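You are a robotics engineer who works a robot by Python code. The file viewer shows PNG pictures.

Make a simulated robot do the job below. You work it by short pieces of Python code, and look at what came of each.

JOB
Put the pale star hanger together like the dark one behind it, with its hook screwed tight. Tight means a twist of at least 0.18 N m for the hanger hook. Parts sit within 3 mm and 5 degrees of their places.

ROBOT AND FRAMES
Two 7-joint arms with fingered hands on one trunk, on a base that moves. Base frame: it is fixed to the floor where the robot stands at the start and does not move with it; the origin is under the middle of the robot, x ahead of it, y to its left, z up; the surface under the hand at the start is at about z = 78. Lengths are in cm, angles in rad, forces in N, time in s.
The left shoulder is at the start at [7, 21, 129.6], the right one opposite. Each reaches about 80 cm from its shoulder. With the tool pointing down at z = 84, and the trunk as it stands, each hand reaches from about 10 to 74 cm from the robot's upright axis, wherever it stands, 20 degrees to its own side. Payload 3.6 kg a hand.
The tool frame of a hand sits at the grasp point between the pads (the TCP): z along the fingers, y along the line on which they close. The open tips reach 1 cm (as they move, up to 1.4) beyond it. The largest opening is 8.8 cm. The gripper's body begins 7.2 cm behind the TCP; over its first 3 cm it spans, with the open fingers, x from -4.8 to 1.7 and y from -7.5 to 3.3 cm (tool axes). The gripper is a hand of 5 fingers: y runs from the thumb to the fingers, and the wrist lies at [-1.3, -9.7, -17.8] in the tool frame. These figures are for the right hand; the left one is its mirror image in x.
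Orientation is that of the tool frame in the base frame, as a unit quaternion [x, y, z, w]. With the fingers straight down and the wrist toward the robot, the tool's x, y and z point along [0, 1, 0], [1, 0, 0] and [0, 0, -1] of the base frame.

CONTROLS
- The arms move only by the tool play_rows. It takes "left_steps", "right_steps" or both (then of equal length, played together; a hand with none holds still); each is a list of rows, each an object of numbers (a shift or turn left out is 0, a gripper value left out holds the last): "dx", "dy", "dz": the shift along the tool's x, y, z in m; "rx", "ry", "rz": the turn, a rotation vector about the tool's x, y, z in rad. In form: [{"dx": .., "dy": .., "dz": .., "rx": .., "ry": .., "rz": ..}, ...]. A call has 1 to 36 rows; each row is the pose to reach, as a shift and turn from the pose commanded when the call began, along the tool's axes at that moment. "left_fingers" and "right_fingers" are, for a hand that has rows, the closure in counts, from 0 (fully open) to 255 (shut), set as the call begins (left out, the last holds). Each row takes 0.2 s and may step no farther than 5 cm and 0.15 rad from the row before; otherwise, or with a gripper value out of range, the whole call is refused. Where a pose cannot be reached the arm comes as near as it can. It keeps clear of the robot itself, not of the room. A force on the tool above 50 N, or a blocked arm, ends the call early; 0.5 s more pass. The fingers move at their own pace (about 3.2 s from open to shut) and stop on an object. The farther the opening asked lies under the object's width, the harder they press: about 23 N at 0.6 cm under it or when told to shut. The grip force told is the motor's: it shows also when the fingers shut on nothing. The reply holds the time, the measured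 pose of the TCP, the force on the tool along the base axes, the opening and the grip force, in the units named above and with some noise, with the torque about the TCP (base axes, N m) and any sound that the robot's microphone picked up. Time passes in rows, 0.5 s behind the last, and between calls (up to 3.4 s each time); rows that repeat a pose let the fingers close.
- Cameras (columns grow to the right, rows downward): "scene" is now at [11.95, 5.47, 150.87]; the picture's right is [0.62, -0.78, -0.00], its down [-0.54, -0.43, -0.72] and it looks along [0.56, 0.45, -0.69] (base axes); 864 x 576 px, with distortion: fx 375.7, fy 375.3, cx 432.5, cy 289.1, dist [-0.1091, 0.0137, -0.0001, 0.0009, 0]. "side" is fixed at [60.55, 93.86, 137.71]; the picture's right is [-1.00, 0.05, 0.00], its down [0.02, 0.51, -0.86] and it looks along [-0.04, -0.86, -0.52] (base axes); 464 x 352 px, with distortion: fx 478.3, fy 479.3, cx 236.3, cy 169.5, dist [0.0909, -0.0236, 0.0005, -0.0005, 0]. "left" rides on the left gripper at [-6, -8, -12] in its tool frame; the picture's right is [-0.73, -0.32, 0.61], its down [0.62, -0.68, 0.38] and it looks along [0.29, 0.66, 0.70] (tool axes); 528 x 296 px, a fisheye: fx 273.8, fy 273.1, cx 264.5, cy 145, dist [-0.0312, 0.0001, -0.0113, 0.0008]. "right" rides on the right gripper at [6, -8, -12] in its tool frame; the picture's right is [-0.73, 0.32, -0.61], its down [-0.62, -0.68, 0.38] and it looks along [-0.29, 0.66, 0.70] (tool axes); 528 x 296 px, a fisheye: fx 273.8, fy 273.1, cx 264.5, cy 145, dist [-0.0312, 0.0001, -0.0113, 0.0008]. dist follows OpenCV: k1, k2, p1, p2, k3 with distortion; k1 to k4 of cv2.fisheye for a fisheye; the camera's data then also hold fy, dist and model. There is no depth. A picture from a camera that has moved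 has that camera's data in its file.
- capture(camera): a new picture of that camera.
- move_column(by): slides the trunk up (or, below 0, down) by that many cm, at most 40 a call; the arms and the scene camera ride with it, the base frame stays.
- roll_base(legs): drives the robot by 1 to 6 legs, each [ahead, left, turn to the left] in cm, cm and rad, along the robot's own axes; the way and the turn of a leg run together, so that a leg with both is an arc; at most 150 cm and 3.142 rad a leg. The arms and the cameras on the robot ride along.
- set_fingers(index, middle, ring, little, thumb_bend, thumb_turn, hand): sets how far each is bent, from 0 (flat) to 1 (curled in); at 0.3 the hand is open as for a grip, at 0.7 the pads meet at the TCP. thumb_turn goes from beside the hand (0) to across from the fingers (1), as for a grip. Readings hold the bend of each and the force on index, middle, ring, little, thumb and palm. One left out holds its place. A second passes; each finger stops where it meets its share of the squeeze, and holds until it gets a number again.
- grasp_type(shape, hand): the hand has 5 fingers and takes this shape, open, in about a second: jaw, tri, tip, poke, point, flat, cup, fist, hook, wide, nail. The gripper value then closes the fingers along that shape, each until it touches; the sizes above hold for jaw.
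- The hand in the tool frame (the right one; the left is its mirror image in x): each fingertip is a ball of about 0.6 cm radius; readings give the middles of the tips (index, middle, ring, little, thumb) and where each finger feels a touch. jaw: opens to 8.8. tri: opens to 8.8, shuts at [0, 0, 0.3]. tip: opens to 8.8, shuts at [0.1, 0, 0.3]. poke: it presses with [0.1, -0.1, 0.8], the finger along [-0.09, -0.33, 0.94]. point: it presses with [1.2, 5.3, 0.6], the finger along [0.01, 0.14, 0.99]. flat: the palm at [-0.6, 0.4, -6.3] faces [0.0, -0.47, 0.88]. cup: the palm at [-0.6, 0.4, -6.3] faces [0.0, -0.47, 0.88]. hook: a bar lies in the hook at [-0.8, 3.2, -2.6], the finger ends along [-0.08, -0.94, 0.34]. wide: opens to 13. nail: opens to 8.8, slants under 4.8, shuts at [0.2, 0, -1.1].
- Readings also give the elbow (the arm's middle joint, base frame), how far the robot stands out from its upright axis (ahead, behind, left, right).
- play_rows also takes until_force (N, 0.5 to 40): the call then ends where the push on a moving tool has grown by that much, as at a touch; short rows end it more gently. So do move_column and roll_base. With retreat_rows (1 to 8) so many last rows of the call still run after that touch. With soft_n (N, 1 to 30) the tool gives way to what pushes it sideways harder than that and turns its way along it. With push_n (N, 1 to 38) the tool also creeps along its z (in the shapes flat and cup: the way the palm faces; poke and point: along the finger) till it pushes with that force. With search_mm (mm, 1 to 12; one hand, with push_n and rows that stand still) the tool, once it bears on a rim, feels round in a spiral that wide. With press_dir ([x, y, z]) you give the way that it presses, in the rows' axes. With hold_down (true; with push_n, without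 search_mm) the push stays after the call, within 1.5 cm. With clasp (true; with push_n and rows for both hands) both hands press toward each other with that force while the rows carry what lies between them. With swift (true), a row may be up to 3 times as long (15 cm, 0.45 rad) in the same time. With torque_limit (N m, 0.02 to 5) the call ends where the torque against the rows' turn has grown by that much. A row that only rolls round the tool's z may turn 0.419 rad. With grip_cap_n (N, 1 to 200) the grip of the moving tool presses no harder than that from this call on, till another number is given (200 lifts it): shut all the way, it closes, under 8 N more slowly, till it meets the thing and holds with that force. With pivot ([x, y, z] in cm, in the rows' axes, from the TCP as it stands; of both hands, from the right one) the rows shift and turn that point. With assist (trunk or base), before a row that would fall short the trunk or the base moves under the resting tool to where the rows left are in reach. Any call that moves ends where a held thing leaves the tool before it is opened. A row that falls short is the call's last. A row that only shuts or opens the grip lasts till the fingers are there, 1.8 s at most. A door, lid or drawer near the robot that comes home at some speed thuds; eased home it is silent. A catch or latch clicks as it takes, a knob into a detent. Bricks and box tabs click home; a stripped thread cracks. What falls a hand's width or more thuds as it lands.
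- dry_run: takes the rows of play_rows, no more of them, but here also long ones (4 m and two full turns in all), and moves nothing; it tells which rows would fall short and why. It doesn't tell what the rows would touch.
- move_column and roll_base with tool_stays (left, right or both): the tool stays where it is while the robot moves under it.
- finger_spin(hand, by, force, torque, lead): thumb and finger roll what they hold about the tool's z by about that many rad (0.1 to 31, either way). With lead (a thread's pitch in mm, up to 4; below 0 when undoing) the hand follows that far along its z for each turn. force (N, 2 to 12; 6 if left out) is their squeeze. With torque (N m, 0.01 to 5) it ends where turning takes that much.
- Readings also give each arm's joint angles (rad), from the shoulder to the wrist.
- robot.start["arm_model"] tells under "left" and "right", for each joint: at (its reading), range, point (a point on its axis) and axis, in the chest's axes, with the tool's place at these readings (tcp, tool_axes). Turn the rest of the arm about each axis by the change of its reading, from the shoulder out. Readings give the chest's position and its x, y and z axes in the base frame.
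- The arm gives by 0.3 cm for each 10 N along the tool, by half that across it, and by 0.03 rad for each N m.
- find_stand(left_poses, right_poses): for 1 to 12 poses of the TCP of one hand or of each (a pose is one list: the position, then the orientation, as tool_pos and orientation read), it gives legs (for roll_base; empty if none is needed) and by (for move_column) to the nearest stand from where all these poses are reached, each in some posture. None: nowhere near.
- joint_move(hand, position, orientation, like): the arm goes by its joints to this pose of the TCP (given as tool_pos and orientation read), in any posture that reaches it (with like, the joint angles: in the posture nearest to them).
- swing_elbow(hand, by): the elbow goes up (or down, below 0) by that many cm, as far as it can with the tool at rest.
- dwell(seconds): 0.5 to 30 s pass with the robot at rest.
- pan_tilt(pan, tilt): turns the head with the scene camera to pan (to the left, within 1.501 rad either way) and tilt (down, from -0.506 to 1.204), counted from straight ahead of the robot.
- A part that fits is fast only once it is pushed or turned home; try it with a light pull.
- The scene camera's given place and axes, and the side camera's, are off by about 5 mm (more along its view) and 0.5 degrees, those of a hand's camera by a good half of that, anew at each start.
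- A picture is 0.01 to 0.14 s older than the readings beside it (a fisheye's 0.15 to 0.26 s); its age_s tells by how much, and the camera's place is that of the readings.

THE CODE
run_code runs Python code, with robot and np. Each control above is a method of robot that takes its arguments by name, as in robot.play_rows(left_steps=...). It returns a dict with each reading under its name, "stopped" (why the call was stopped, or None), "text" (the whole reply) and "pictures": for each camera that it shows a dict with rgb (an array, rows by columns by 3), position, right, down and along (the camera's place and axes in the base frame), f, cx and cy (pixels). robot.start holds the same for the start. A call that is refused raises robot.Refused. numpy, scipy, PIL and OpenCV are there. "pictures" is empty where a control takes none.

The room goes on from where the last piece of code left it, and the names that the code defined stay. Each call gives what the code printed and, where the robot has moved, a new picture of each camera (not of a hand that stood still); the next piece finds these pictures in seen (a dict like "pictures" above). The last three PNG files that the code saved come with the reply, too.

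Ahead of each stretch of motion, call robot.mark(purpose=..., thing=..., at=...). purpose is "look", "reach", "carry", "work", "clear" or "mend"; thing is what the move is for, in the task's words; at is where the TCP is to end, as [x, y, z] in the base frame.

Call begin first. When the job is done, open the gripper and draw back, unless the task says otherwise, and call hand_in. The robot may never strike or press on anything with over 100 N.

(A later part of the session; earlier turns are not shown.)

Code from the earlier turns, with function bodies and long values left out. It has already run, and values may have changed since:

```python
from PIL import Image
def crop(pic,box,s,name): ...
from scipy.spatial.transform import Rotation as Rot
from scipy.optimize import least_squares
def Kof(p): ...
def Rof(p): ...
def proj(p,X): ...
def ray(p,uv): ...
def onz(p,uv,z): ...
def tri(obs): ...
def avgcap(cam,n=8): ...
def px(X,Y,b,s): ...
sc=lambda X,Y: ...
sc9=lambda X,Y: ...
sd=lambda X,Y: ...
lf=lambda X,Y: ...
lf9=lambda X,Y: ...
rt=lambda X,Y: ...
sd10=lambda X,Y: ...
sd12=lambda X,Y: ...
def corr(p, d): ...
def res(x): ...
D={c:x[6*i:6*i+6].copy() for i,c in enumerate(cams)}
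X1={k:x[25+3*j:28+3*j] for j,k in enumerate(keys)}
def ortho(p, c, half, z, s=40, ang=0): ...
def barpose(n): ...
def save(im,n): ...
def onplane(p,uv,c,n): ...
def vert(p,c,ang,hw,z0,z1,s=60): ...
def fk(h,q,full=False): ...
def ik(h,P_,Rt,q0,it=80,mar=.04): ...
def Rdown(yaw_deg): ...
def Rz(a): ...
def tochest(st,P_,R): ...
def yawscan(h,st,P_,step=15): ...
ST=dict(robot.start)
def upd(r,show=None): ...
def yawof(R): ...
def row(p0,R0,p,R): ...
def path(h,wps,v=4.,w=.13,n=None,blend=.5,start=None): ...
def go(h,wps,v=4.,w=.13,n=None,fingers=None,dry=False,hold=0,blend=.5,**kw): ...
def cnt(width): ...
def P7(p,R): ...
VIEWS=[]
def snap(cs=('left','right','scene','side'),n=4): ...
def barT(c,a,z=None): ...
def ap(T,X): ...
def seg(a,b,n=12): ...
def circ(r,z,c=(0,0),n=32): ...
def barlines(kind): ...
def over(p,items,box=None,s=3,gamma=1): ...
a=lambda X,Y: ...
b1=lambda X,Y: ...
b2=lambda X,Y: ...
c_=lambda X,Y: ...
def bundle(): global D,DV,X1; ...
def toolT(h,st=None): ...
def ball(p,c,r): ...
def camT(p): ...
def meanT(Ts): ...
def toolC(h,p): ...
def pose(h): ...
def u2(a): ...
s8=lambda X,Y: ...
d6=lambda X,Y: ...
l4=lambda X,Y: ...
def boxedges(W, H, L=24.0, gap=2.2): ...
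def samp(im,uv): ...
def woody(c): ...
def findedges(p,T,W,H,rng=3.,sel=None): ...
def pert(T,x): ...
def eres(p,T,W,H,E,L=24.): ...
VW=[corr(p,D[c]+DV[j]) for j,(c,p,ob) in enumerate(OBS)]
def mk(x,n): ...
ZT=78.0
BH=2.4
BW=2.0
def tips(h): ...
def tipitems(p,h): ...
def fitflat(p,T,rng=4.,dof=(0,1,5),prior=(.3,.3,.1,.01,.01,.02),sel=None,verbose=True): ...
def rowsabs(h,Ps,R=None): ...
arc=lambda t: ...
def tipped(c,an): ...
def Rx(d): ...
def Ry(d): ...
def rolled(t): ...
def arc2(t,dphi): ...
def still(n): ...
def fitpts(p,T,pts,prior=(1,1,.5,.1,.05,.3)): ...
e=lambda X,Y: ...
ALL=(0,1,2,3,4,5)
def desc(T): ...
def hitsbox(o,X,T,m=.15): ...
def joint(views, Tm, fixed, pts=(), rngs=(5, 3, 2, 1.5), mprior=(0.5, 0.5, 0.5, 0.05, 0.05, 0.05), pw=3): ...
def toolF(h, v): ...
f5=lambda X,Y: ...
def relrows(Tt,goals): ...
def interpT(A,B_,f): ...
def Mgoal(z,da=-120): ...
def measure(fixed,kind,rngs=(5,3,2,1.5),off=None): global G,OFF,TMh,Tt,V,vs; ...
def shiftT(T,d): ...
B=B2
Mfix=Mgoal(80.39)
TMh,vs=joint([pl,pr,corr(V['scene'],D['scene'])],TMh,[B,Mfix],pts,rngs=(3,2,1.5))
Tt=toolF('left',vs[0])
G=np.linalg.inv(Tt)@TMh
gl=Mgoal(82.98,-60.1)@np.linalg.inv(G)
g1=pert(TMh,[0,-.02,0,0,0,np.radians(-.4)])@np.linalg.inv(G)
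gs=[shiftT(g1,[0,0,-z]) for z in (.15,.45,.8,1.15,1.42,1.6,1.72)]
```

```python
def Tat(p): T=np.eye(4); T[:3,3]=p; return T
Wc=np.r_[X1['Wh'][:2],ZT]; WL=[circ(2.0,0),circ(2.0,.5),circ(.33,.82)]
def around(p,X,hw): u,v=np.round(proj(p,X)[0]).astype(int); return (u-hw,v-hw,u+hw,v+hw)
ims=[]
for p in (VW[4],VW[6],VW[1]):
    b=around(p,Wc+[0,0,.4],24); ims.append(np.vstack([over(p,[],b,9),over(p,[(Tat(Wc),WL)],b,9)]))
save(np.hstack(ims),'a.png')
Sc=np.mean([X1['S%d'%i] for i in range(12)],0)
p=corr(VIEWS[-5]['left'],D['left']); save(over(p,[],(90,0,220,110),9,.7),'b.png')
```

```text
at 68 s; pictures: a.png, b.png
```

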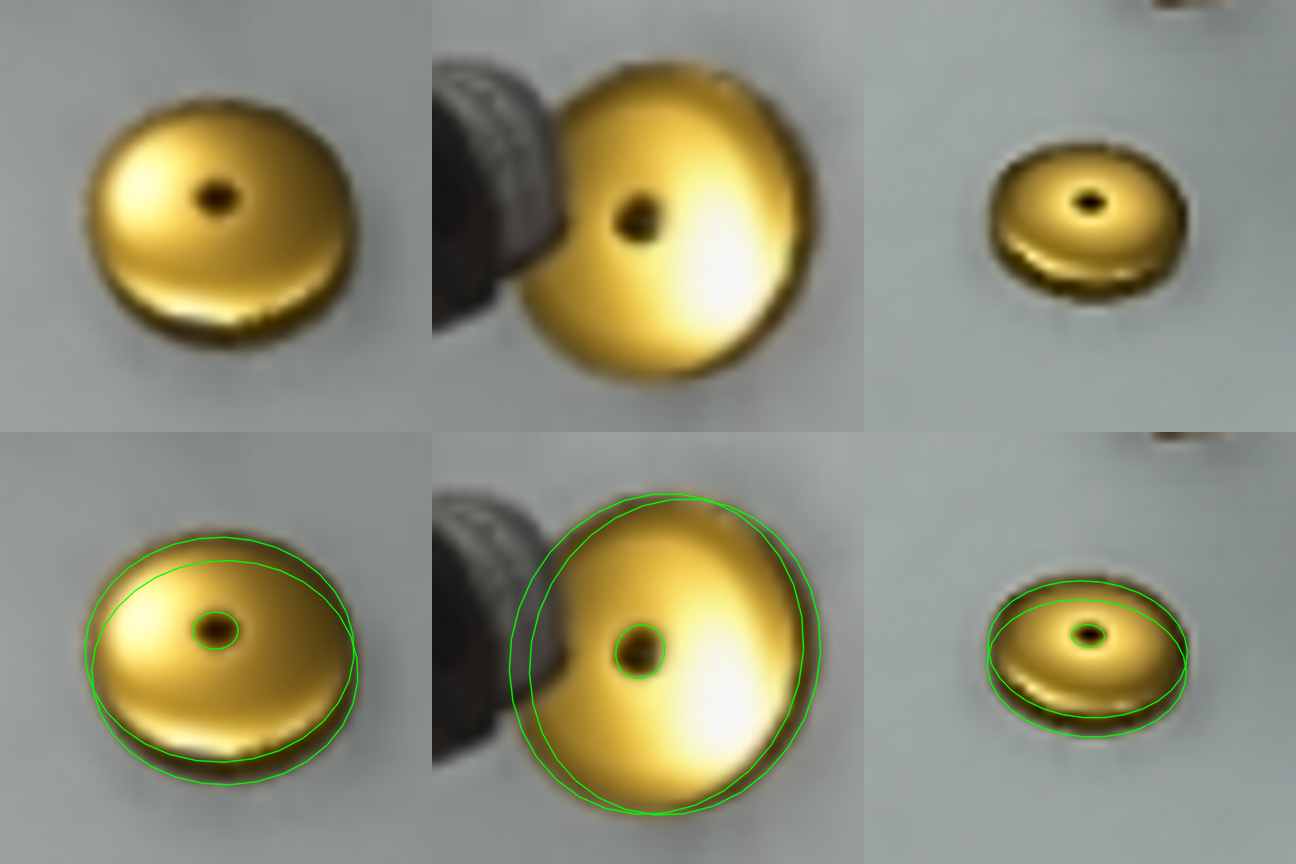

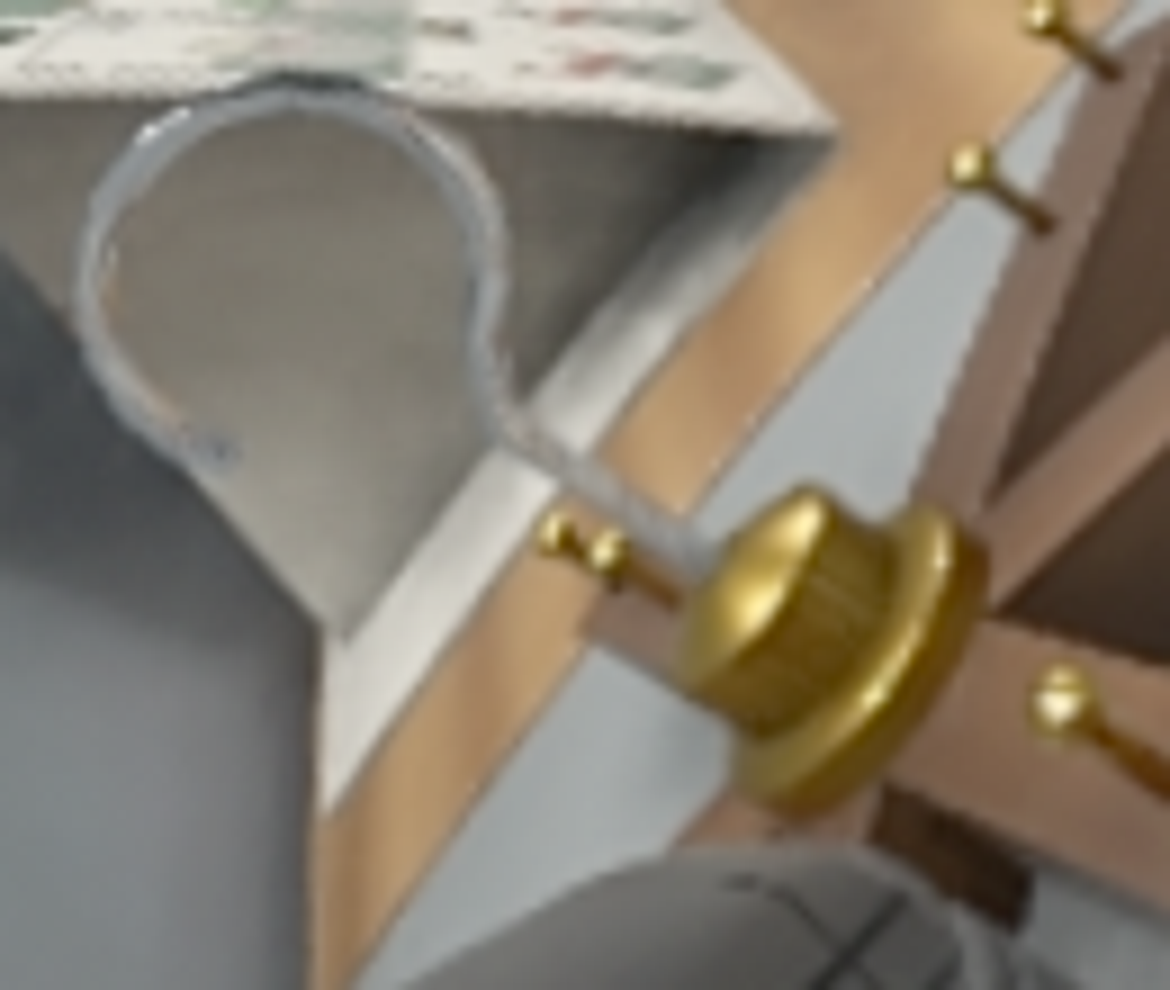

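```python
p0,R0=pose('left'); yt=R0[:,1]
robot.mark(purpose='clear',thing='top bar of the pale star hanger',at=[float(v) for v in p0+[0,0,5]])
r=upd(robot.play_rows(left_steps=rowsabs('left',[p0+[0,0,.08],p0-.15*yt+[0,0,.15],p0-.35*yt+[0,0,.5],p0-.35*yt+[0,0,1.6],p0-.35*yt+[0,0,3.3],p0-.5*yt+[0,0,5]]),left_fingers=cnt(2.9)),['left'])
Rw=Rdown(-52); g=np.r_[Wc[:2],79.05]
robot.mark(purpose='reach',thing='brass disc of the pale star hanger',at=[float(v) for v in g])
r=upd(robot.grasp_type(shape='tip',hand='left'),['left']); print(ST['left_fingertips'],ST['left_bend'])
```

```text
t 70.7 stopped: None {"left joints allow a turn about the tool's z of": [3.665, -1.222]}
  left [53.73  12.734 84.099] yaw -58.45 z-axis [-0.059 -0.038 -0.997] F [-0.3, -0.6, 0.0] M [-0.01, -0.03, -0.01] w 2.83 g 0.1 [0.0, 0.1, 0.1, 0.0, 0.1, 0.0] q [0.175, 0.405, -1.119, 1.998, 0.293, -1.047, 0.185]
t 71.6 stopped: None {}
  left [53.706 12.724 84.136] yaw -58.45 z-axis [-0.06  -0.038 -0.997] F [0.3, 0.8, 0.0] M [0.02, 0.0, -0.04] w 8.24 g 0.0 [0.0, 0.1, 0.1, 0.0, 0.0, 0.0] q [0.175, 0.405, -1.119, 2.0, 0.291, -1.049, 0.185]
[[-0.01, 4.91, 0.12], [0.73, -0.46, -3.69], [2.11, -0.65, -4.16], [3.14, -0.82, -4.77], [-0.02, -4.92, 0.18]] [0.31, 0.91, 0.92, 0.92, 0.31, 0.98]
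at 72 s; pictures: scene, left, side
```

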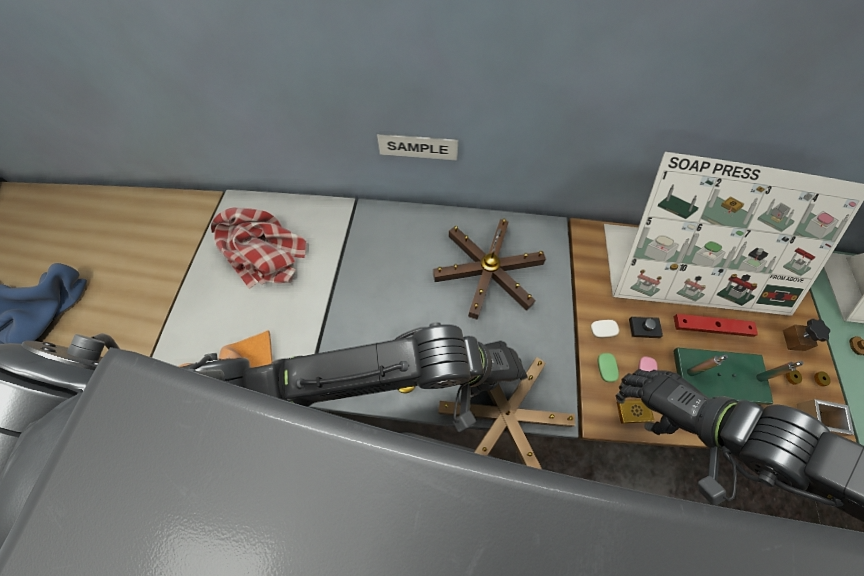

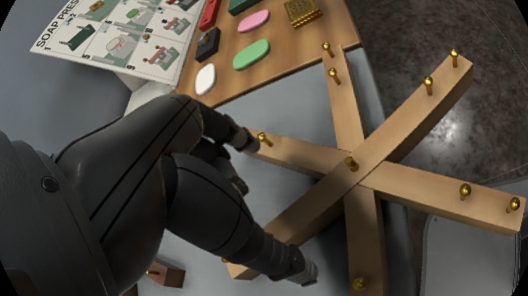

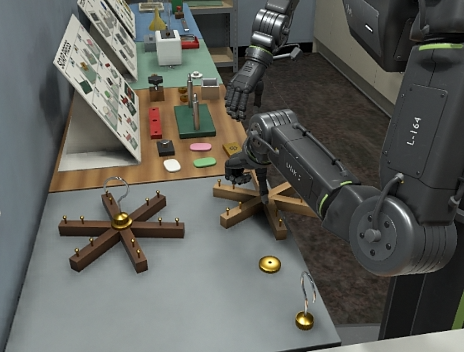

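```python
VS=snap(n=6)
Rw=Rdown(-38); w_=[((52,24,84.6),Rdown(-44)),(g+[0,0,4.6],Rw),(g+[0,0,2.2],Rw)]
txt=robot.dry_run(left_steps=path('left',w_+[(g,Rw)],v=2.5))['text']; print(txt)
if 'every row' in txt:
    r=go('left',w_,v=2.5,fingers=cnt(5.4)); print(ST['left_fingertips'])
    V=snap(); pl=corr(V['left'],D['left'])
    save(over(pl,[(Tat(Wc),WL),tipitems(pl,'left')],(190,90,400,296),5,.7),'a.png')
```

```text
every row is in reach
left fingertips at the last pose, as now bent (base frame): [[55.2, 26.0, 78.9], [51.4, 29.8, 82.8], [52.2, 31.0, 83.3], [52.6, 31.9, 83.8], [47.5, 32.0, 78.9]]
t 74.1 stopped: None {"left joints allow a turn about the tool's z of": [4.363, -1.571]}
  left [51.215 28.951 81.297] yaw -38.15 z-axis [-0.002 -0.003 -1.   ] F [-0.8, -0.1, 0.7] M [-0.02, 0.02, 0.02] w 5.3 g 0.0 [0.0, 0.0, 0.0, 0.0, 0.1, 0.0] q [-0.213, 0.805, -0.874, 2.182, 0.0, -0.815, 0.506]
[[-0.03, 3.2, 0.31], [0.74, -0.33, -3.89], [2.09, -0.61, -4.6], [3.15, -0.71, -5.23], [-0.01, -3.39, 0.31]]
at 74 s; pictures: scene, left, side, a.png
```

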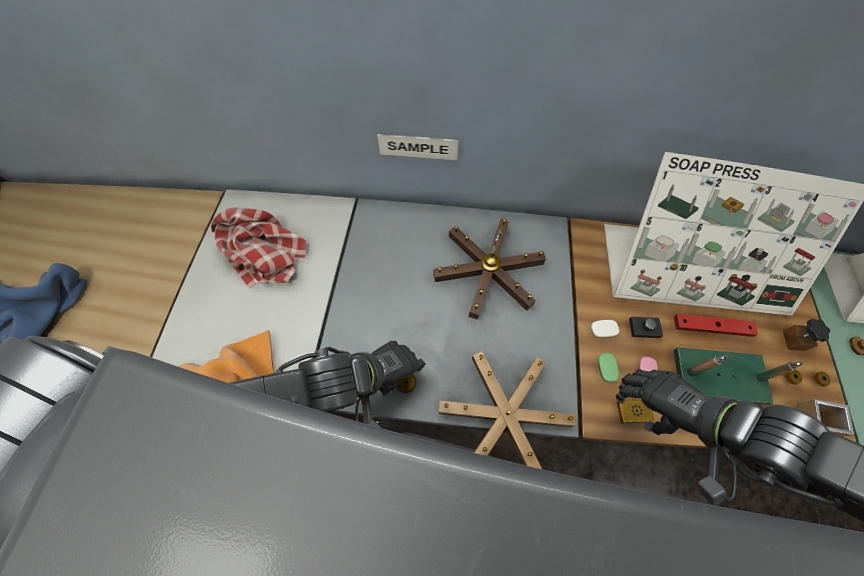

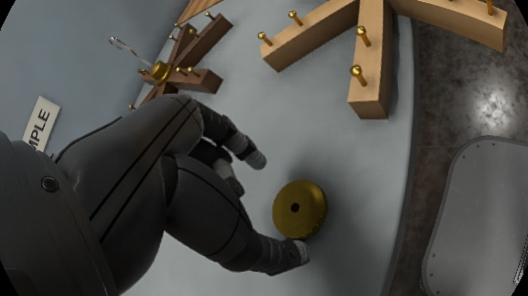

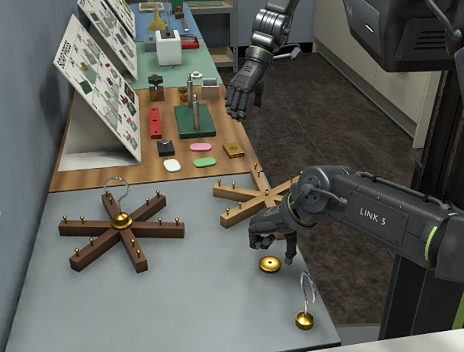

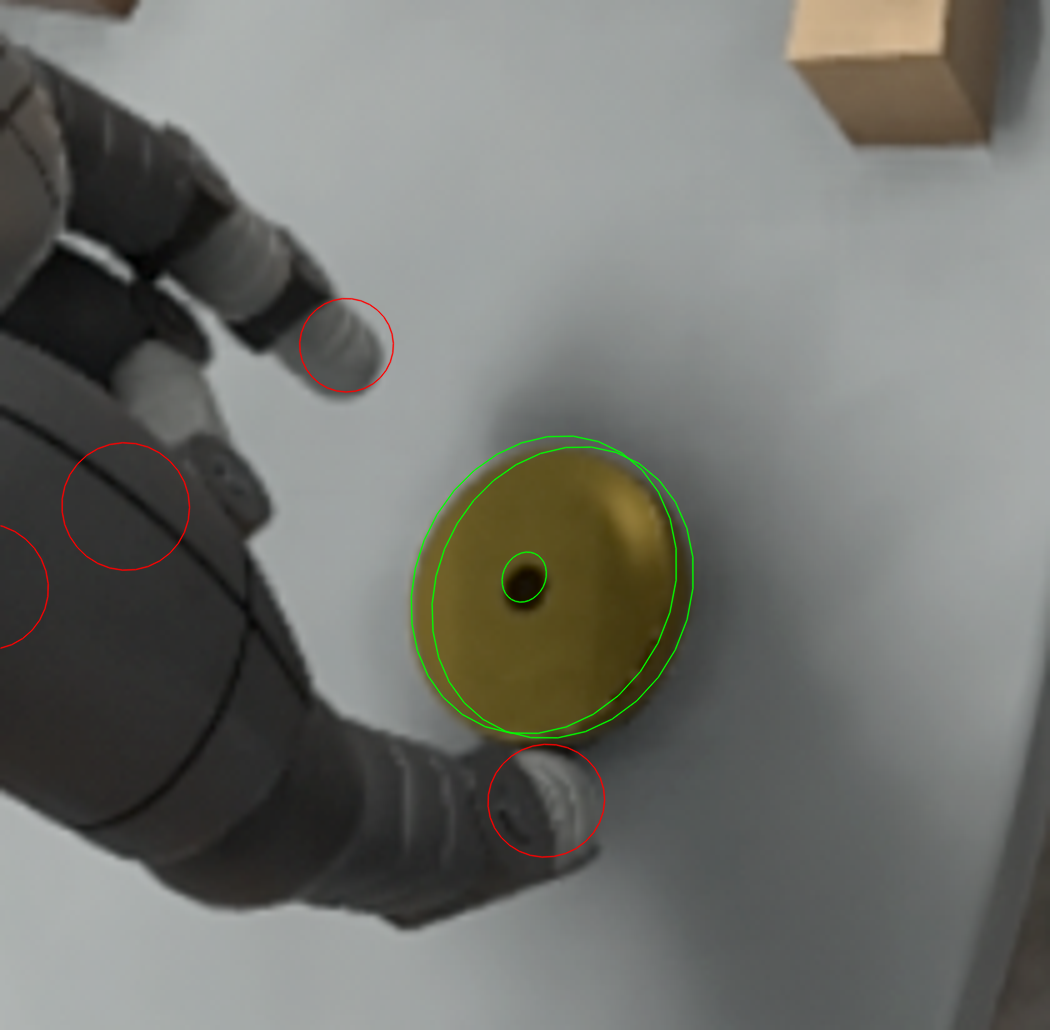

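```python
Wh=onz(pl,px(524,586,(190,90),5),78.82); print(Wh)
g=np.r_[Wh[:2],79.2]-.08*Rw[:,0]+.09*Rw[:,1]
r=go('left',[(g,Rw)],v=.7)
r=upd(robot.play_rows(left_steps=still(2),push_n=2),['left'])
r=upd(robot.play_rows(left_steps=still(2),left_fingers=255,grip_cap_n=7,push_n=2),['left']); print(ST['left_fingertips'])
V=snap(('left','side')); pl=corr(V['left'],D['left'])
save(over(pl,[tipitems(pl,'left')],(190,90,400,296),5,.7),'a.png')
```

```text
[51.292 28.983 78.82 ]
t 75.5 stopped: None {"left joints allow a turn about the tool's z of": [4.189, -1.571]}
  left [51.43  29.045 79.478] yaw -38.16 z-axis [ 0.    -0.004 -1.   ] F [0.5, 0.9, 0.5] M [0.0, -0.02, -0.04] w 5.3 g 0.1 [0.0, 0.0, 0.1, 0.1, 0.0, 0.0] q [-0.208, 0.775, -0.881, 2.101, -0.01, -0.757, 0.499]
t 76.2 stopped: None {'left_mean force': [0.07, -0.04, -0.04], 'right_mean force': [0.28, 0.13, -0.3], "left joints allow a turn about the tool's z of": [4.189, -1.571]}
  left [51.272 28.927 79.187] yaw -38.14 z-axis [-0.003 -0.002 -1.   ] F [-0.1, -0.1, 0.3] M [0.0, 0.03, 0.0] w 5.3 g 0.0 [0.1, 0.1, 0.0, 0.0, 0.0, 0.0] q [-0.209, 0.775, -0.881, 2.098, -0.014, -0.754, 0.499]
t 78.2 stopped: None {'left_mean force': [-0.35, 0.34, 1.48], 'left_touch': [[-0.01, 1.75, 0.29], None, None, None, [-0.03, -2.08, 0.28]], 'right_mean force': [-0.19, -0.33, 0.34], "left joints allow a turn about the tool's z of": [4.189, -1.571]}
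  left [51.397 28.891 79.149] yaw -38.16 z-axis [-0.002 -0.002 -1.   ] F [-0.3, 0.0, 1.6] M [0.0, 0.01, -0.03] w 3.29 g 7.2 [6.6, 0.0, 0.0, 0.0, 7.5, 0.0] q [-0.208, 0.771, -0.883, 2.094, -0.012, -0.754, 0.499]
[[0.05, 2.1, 0.32], [0.71, -0.33, -4.83], [2.08, -0.54, -5.16], [3.01, -0.7, -5.68], [-0.01, -2.47, 0.18]]
at 78 s; pictures: scene, left, side, a.png
```

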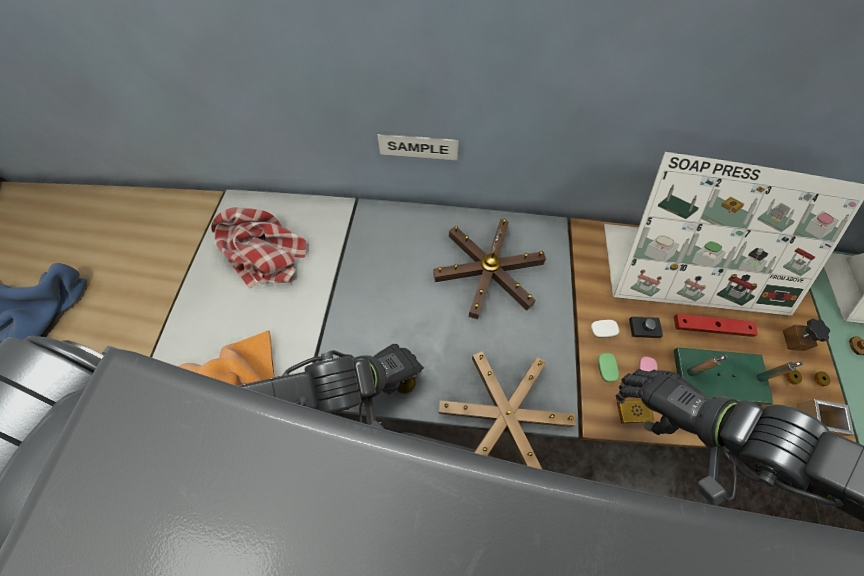

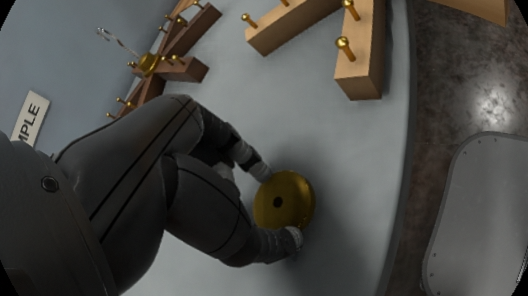

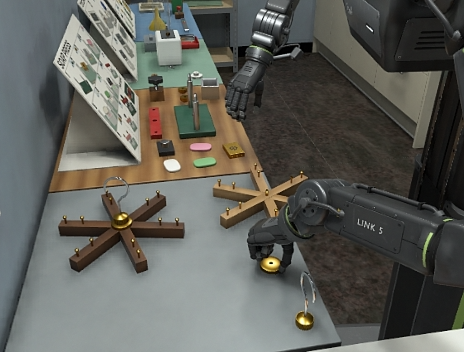

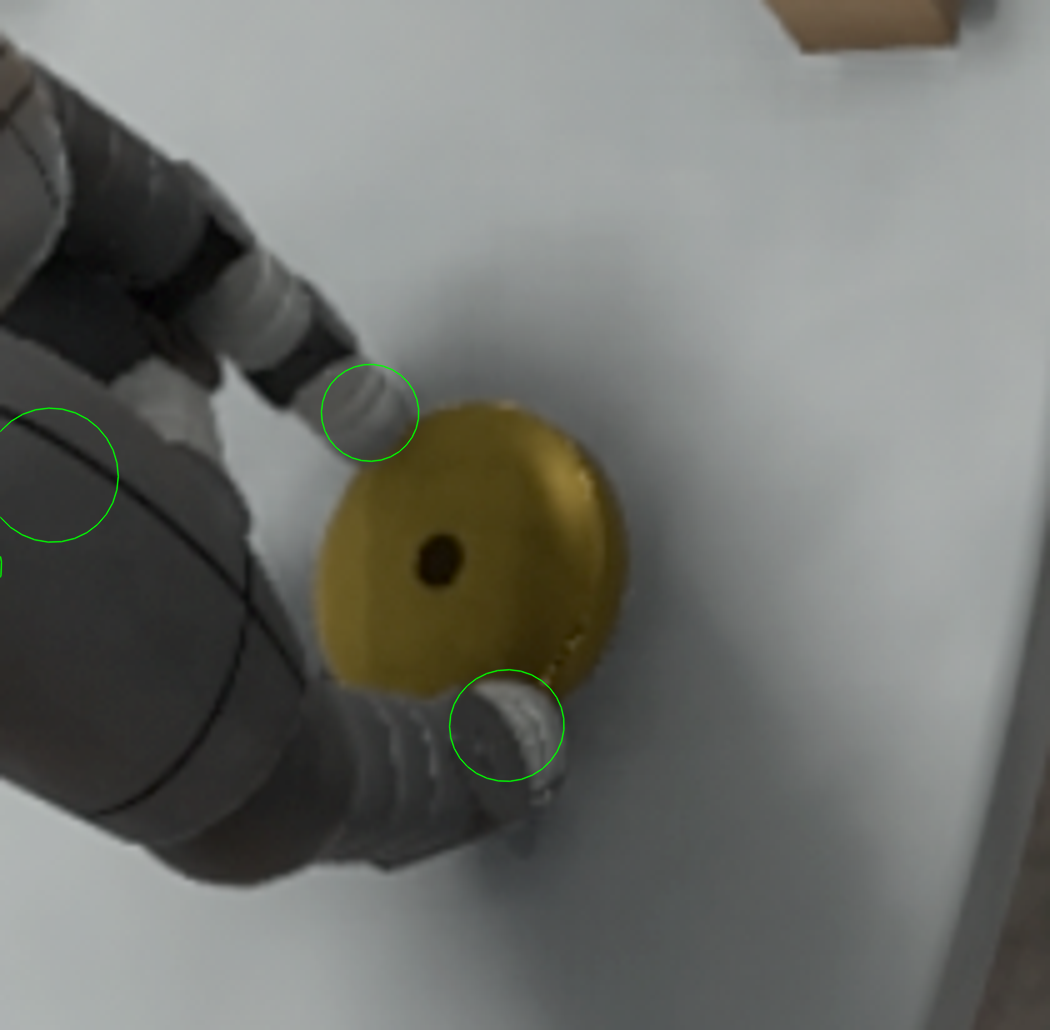

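```python
Wh=onz(pl,px(440,560,(190,90),5),78.82); Tt=toolC('left',V['left']); GW=np.linalg.inv(Tt)@Tat(Wh-[0,0,.82]); print(GW); VW0=V
def star(B): a=np.arctan2(B[1,0],B[0,0]); return [B]+[barT(B[:2,3],a+np.radians(d),B[2,3]) for d in (-120,-60)]
def fitstar(views,B,rngs=(4,2.5,1.5),dof=(0,1,5)):
    x=np.zeros(6); dof=list(dof)
    def full(y): z=np.zeros(6); z[dof]=y; return z
    for rg in rngs:
        objs=star(pert(B,x)); Es=[]
        for v in views:
            for j,o in enumerate(objs):
                sel=lambda Pn:(np.abs(Pn[:,0])>2.8)&~np.any([hitsbox(v['position'],ap(o,Pn),oo) for k,oo in enumerate(objs) if k!=j],0)
                E=findedges(v,o,BW,BH,rg if v['model']=='fisheye' else min(rg,2),sel)
                if len(E[0]): Es.append((v,j,boxedges(BW,BH)[0][E[0]],E))
        def f(y):
            objs=star(pert(B,full(y))); return np.concatenate([np.sum((proj(v,ap(objs[j],Pn))-E[1])*E[2],1) for v,j,Pn,E in Es])
        s=least_squares(f,x[dof],loss='cauchy',f_scale=max(.4,rg/4),x_scale=np.array([.1]*3+[.01]*3)[dof]); x=full(s.x)
    T=pert(B,x); print('star',desc(T),len(s.fun),'med %.2f'%np.median(np.abs(s.fun))); return T
Vn=VIEWS[-2]
B=fitstar([corr(Vn['scene'],D['scene']),corr(Vn['right'],D['right'])],B); Bl=fitstar([corr(VS['left'],D['left'])],B,dof=(0,1,2,5))
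Rp=Rdown(-52); pg=np.r_[Bl[:2,3],82.25]-Rp@GW[:3,3]; p0,R0=pose('left')
robot.mark(purpose='carry',thing='brass disc of the pale star hanger',at=[float(pg[0]),float(pg[1]),81.55])
r=go('left',[(p0+[0,0,5.3],R0),(pg+[0,3,1.4],Rp),(pg,Rp)],v=1.6,blend=.6)
V=snap(); pl=corr(V['left'],D['left']); pr=corr(V['right'],D['right']); Bl=fitstar([pl],B,dof=(0,1,2,5)); Br=fitstar([pr],B,dof=(0,1,2,5))
TW=toolC('left',V['left'])@GW; SL=[circ(.28,0),circ(.28,1.2),seg([0,0,0],[0,0,3])]
save(np.hstack([over(pl,[(TW,WL),(Bl,SL)],(230,150,350,270),6,.7),over(pr,[(shiftT(TW,Br[:3,3]-Bl[:3,3]),WL),(Br,SL)],(110,10,190,90),9,.6)]),'a.png')
```

```text
[[ 0.618  0.786 -0.002 -0.009]
 [ 0.786 -0.618 -0.    -0.212]
 [-0.002 -0.002 -1.     1.149]
 [ 0.     0.     0.     1.   ]]
star pos [50.024  9.79  80.39 ] yaw 97.91 up [0. 0. 1.] 445 med 0.17
star pos [50.167  9.808 80.295] yaw 97.72 up [0. 0. 1.] 243 med 0.24
t 82.6 stopped: None {'left_touch': [[0.01, 1.56, 0.4], None, None, None, [0.25, -2.32, 0.89]], "left joints allow a turn about the tool's z of": [2.967, -1.047]}
  left [50.469  9.797 83.283] yaw -51.67 z-axis [ 0.002  0.006 -1.   ] F [-0.3, -0.4, 0.0] M [0.01, 0.04, 0.0] w 2.57 g 6.8 [6.3, 0.0, 0.1, 0.0, 7.2, 0.0] q [-0.002, 0.264, -1.131, 1.976, -0.061, -1.114, 0.281]
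star pos [50.166  9.821 80.498] yaw 97.91 up [0. 0. 1.] 180 med 0.19
star pos [50.024  9.819 80.392] yaw 97.91 up [0. 0. 1.] 192 med 0.18
at 83 s; pictures: scene, left, side, a.png
```

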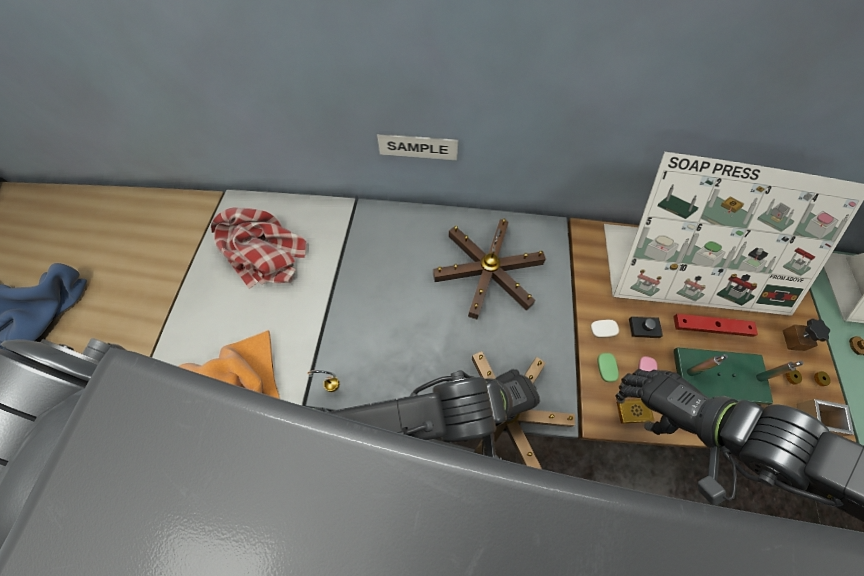

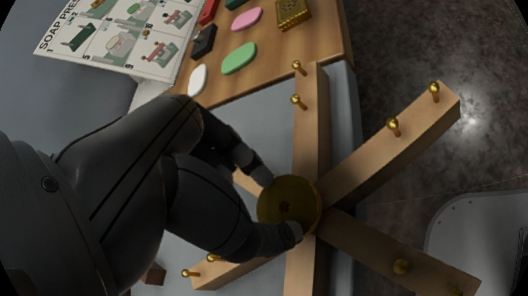

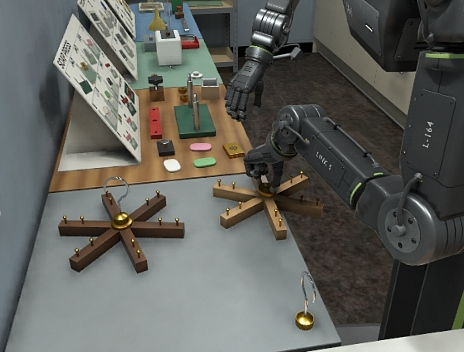

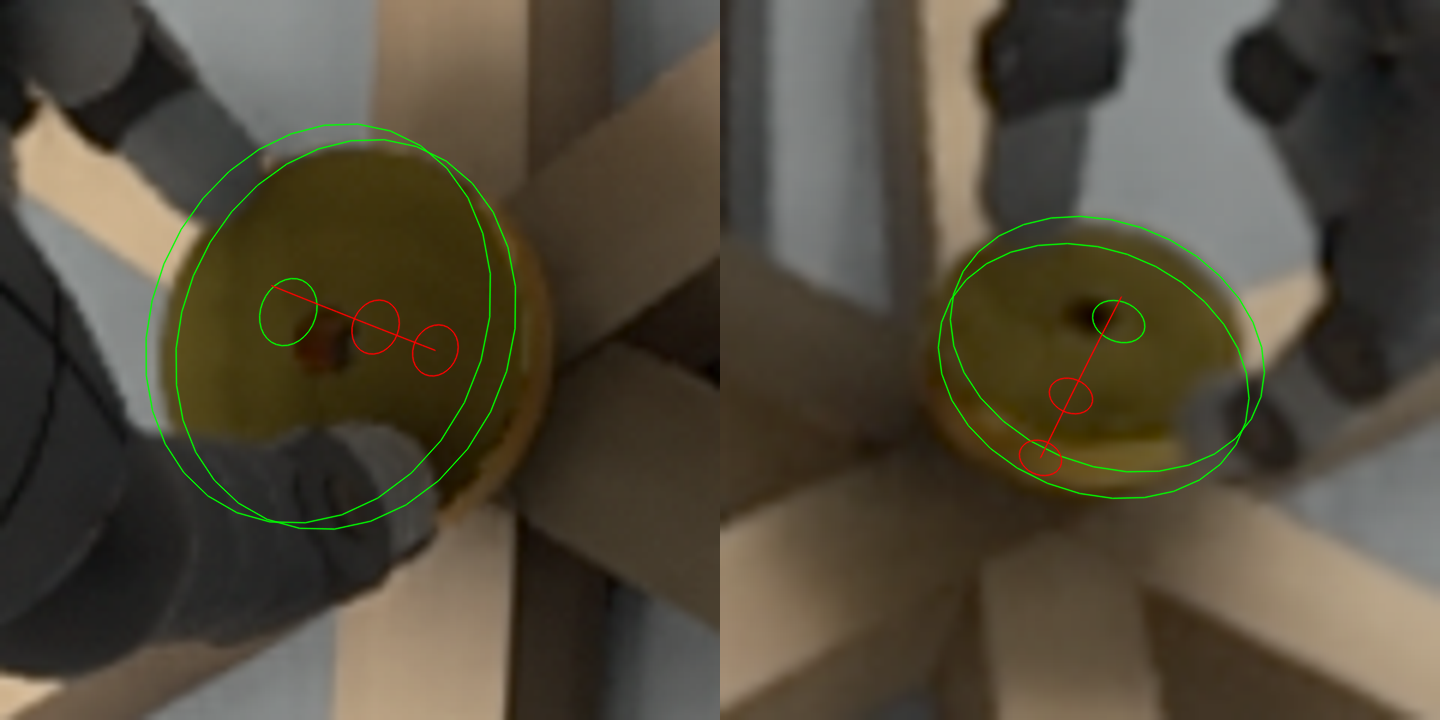

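```python
print(ST['left_fingertips'])
def enh(p,box,s,lo=1,hi=90):
    a=p['rgb'][box[1]:box[3],box[0]:box[2]].astype(float); l,h=np.percentile(a,[lo,hi]); a=np.clip((a-l)/(h-l),0,1)**.8*255
    return np.array(Image.fromarray(a.astype(np.uint8)).resize((a.shape[1]*s,a.shape[0]*s),Image.BICUBIC))
save(np.hstack([enh(V['left'],(248,166,328,246),9,1,85),enh(V['right'],(126,25,174,73),15,1,85)]),'a.png')
```

```text
[[0.09, 1.85, 0.24], [0.74, -0.12, -4.87], [2.08, -0.25, -5.52], [3.14, -0.54, -5.92], [-0.15, -2.13, 0.27]]
at 83 s; pictures: a.png
```

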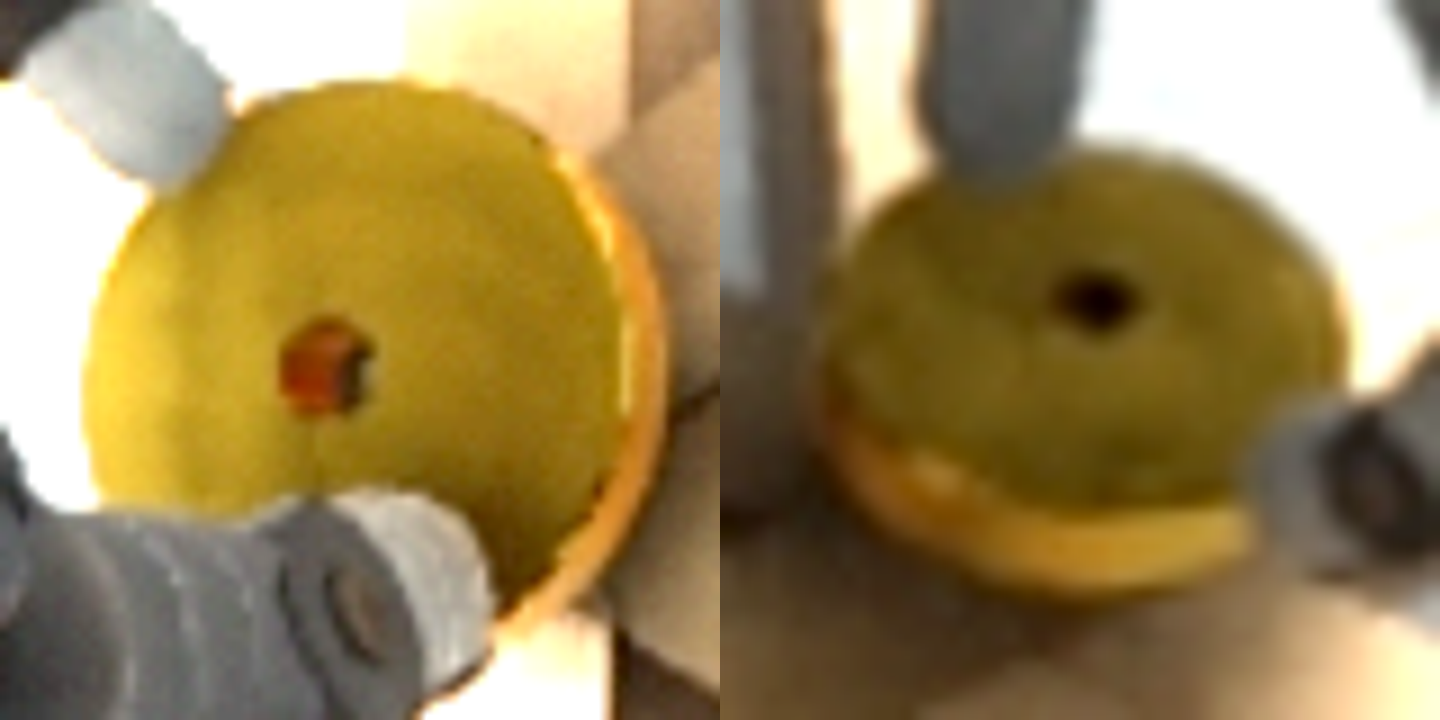

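```python
from scipy.spatial import ConvexHull
WP=np.vstack([circ(r_,z_,n=90) for r_,z_ in [(2,0),(2,.5),(1.88,.66),(1.3,.77)]])
def hulld(p,T,Pm,uv):
    h=ConvexHull(proj(p,ap(T,Pm))); return (np.array(uv)@h.equations[:,:2].T+h.equations[:,2]).max(1)
def tostar(p,Bv):
    # move the view so that it sees the star at B
    Q=B@np.linalg.inv(Bv); q=dict(p); q['position']=ap(Q,p['position'])[0]
    for k in ('right','down','along'): q[k]=Q[:3,:3]@p[k]
    return q
Bl=fitstar([pl],Bl,rngs=(2,1.5),dof=ALL); ql=tostar(pl,Bl); qr=tostar(pr,Br)
l9=lambda X,Y:px(X,Y,(248,166),9); r15=lambda X,Y:px(X-720,Y,(126,25),15)
oL=[l9(*v) for v in [(96,490),(80,390),(100,290),(145,205),(250,105),(320,80),(410,76),(490,102),(560,145),(620,205),(660,300),(667,400),(645,500),(595,572),(540,620)]]
oR=[r15(*v) for v in [(1110,143),(1200,160),(1280,215),(1335,290),(1350,370),(1190,587),(1100,603),(1000,590),(900,540),(835,470),(812,380),(828,280),(880,205)]]
def fw(y):
    T=pert(Tat(B[:3,3]+[0,0,1.5]),np.r_[y,0])
    return np.r_[hulld(ql,T,WP,oL),hulld(qr,T,WP,oR),3*(proj(ql,ap(T,[0,0,.8]))[0]-l9(326,367)),3*(proj(qr,ap(T,[0,0,.8]))[0]-r15(1096,300))]
s=least_squares(fw,np.zeros(5),x_scale=[.1]*3+[.02]*2,diff_step=None); TW=pert(Tat(B[:3,3]+[0,0,1.5]),np.r_[s.x,0]); print(desc(TW),np.round(s.fun,1))
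Tt=toolF('left',ql); print(Tt[:3,3]); print((np.linalg.inv(Tt)@TW)[:3]); print('tips in disc frame',ap(np.linalg.inv(TW)@Tt,np.array(ST['left_fingertips'])[[0,4]]))
save(np.hstack([over(ql,[(TW,WL),(B,SL)],(230,150,350,270),6,.6),over(qr,[(TW,WL),(B,SL)],(110,10,190,90),9,.6)]),'a.png')
```

```text
star pos [50.162  9.813 80.486] yaw 97.90 up [-0.008  0.002  1.   ] 180 med 0.15
pos [50.012 10.108 81.817] yaw 0.12 up [-0.14   0.031  0.99 ] [-0.6 -0.1 -0.1 -0.1  0.6  0.4  0.1 -0.4 -0.3 -0.  -0.1  0.1  0.6 -0.  -0.5 -0.1  0.3  0.  -0.2 -0.4  0.6  0.8  0.8  0.4  0.1 -0.4 -0.3 -0.2  0.1 -0.2  0.
  0.9]
[50.353  9.767 83.184]
[[ 0.778  0.622 -0.09  -0.057]
 [ 0.611 -0.782 -0.122 -0.464]
 [-0.146  0.039 -0.988  1.372]]
tips in disc frame [[ 1.693 -1.764  0.824]
 [-0.929  1.202  1.3  ]]
at 83 s; pictures: a.png
```

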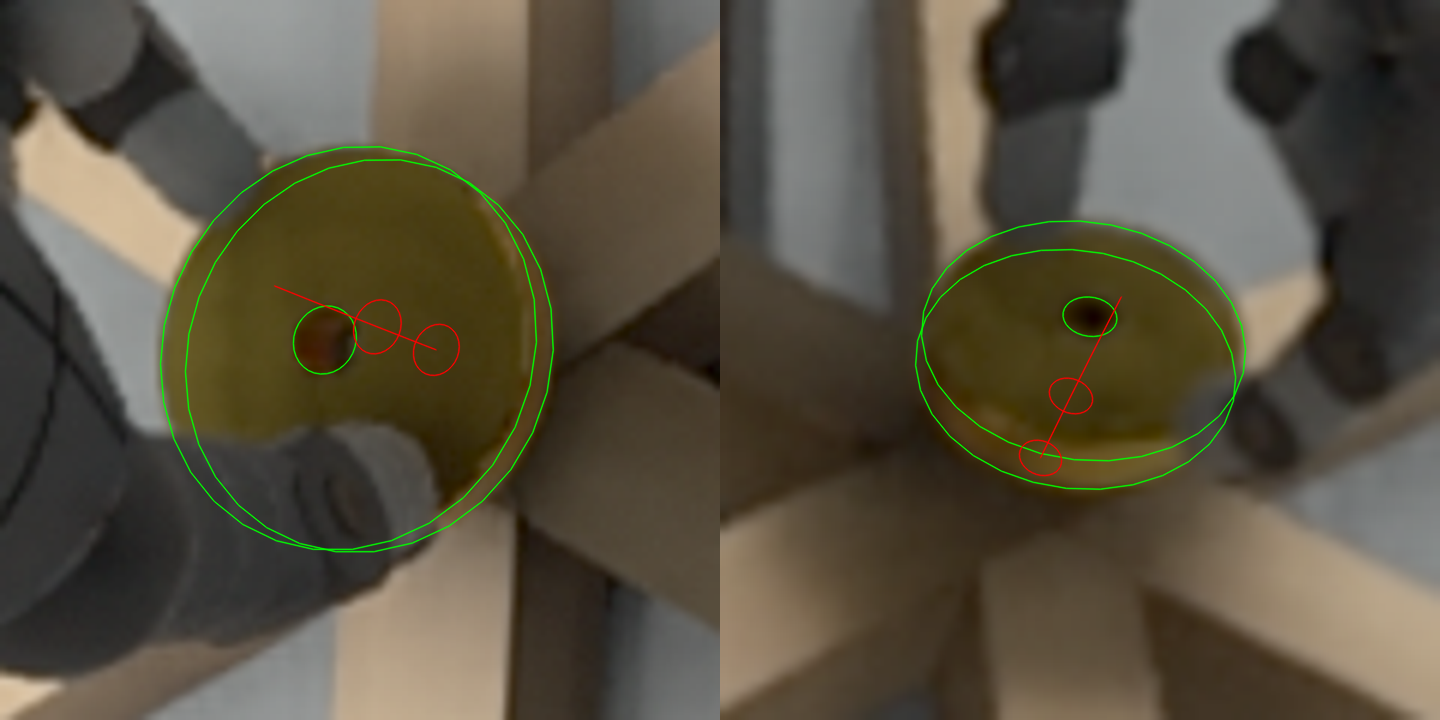

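```python
def leveled(T,pos,f=1.):
    u=T[:3,2]; k=np.cross(u,[0,0,1.]); a=np.arcsin(np.linalg.norm(k)); Q=T.copy(); Q[:3,:3]=Rot.from_rotvec(k/(np.linalg.norm(k)+1e-12)*a*f).as_matrix()@T[:3,:3]; Q[:3,3]=pos; return Q
GW=np.linalg.inv(Tt)@TW; gl=leveled(TW,np.r_[B[:2,3],81.82],.9)@np.linalg.inv(GW)
r=upd(robot.play_rows(left_steps=relrows(Tt,[interpT(Tt,gl,f) for f in (.25,.6,.9,1)])),['left'])
def views2():
    global V,ql,qr,Tt
    V=snap(); pl=corr(V['left'],D['left']); pr=corr(V['right'],D['right'])
    Bl=fitstar([pl],fitstar([pl],B,dof=(0,1,2,5)),rngs=(2,1.5),dof=ALL); Br=fitstar([pr],B,dof=(0,1,2,5)); ql=tostar(pl,Bl); qr=tostar(pr,Br); Tt=toolF('left',ql)
views2(); TW=Tt@GW; print(desc(TW))
save(np.hstack([over(ql,[(TW,WL),(B,SL)],(230,150,350,270),6,.6),over(qr,[(TW,WL),(B,SL)],(110,10,190,90),9,.6)]),'a.png')
save(np.hstack([enh(V['left'],(248,166,328,246),9,1,85),enh(V['right'],(126,25,174,73),15,1,85)]),'b.png')
```

```text
t 83.8 stopped: None {'left_touch': [[-0.1, 1.43, 0.4], None, None, None, [0.24, -2.37, 0.91]], "left joints allow a turn about the tool's z of": [2.618, -0.873]}
  left [50.631  9.401 83.21 ] yaw -52.03 z-axis [-0.123  0.034 -0.992] F [-1.2, 0.7, -1.0] M [-0.02, 0.0, 0.01] w 2.58 g 6.6 [6.1, 0.1, 0.0, 0.1, 7.2, 0.0] q [0.059, 0.225, -1.114, 1.937, 0.087, -1.215, 0.271]
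star pos [50.124  9.888 80.532] yaw 97.86 up [0. 0. 1.] 186 med 0.17
star pos [50.125  9.886 80.526] yaw 97.86 up [0.011 0.004 1.   ] 185 med 0.16
star pos [50.008  9.825 80.397] yaw 97.97 up [0. 0. 1.] 174 med 0.19
pos [50.017  9.675 81.765] yaw -0.06 up [-0.034  0.002  0.999]
at 84 s; pictures: scene, left, side, a.png, b.png
```

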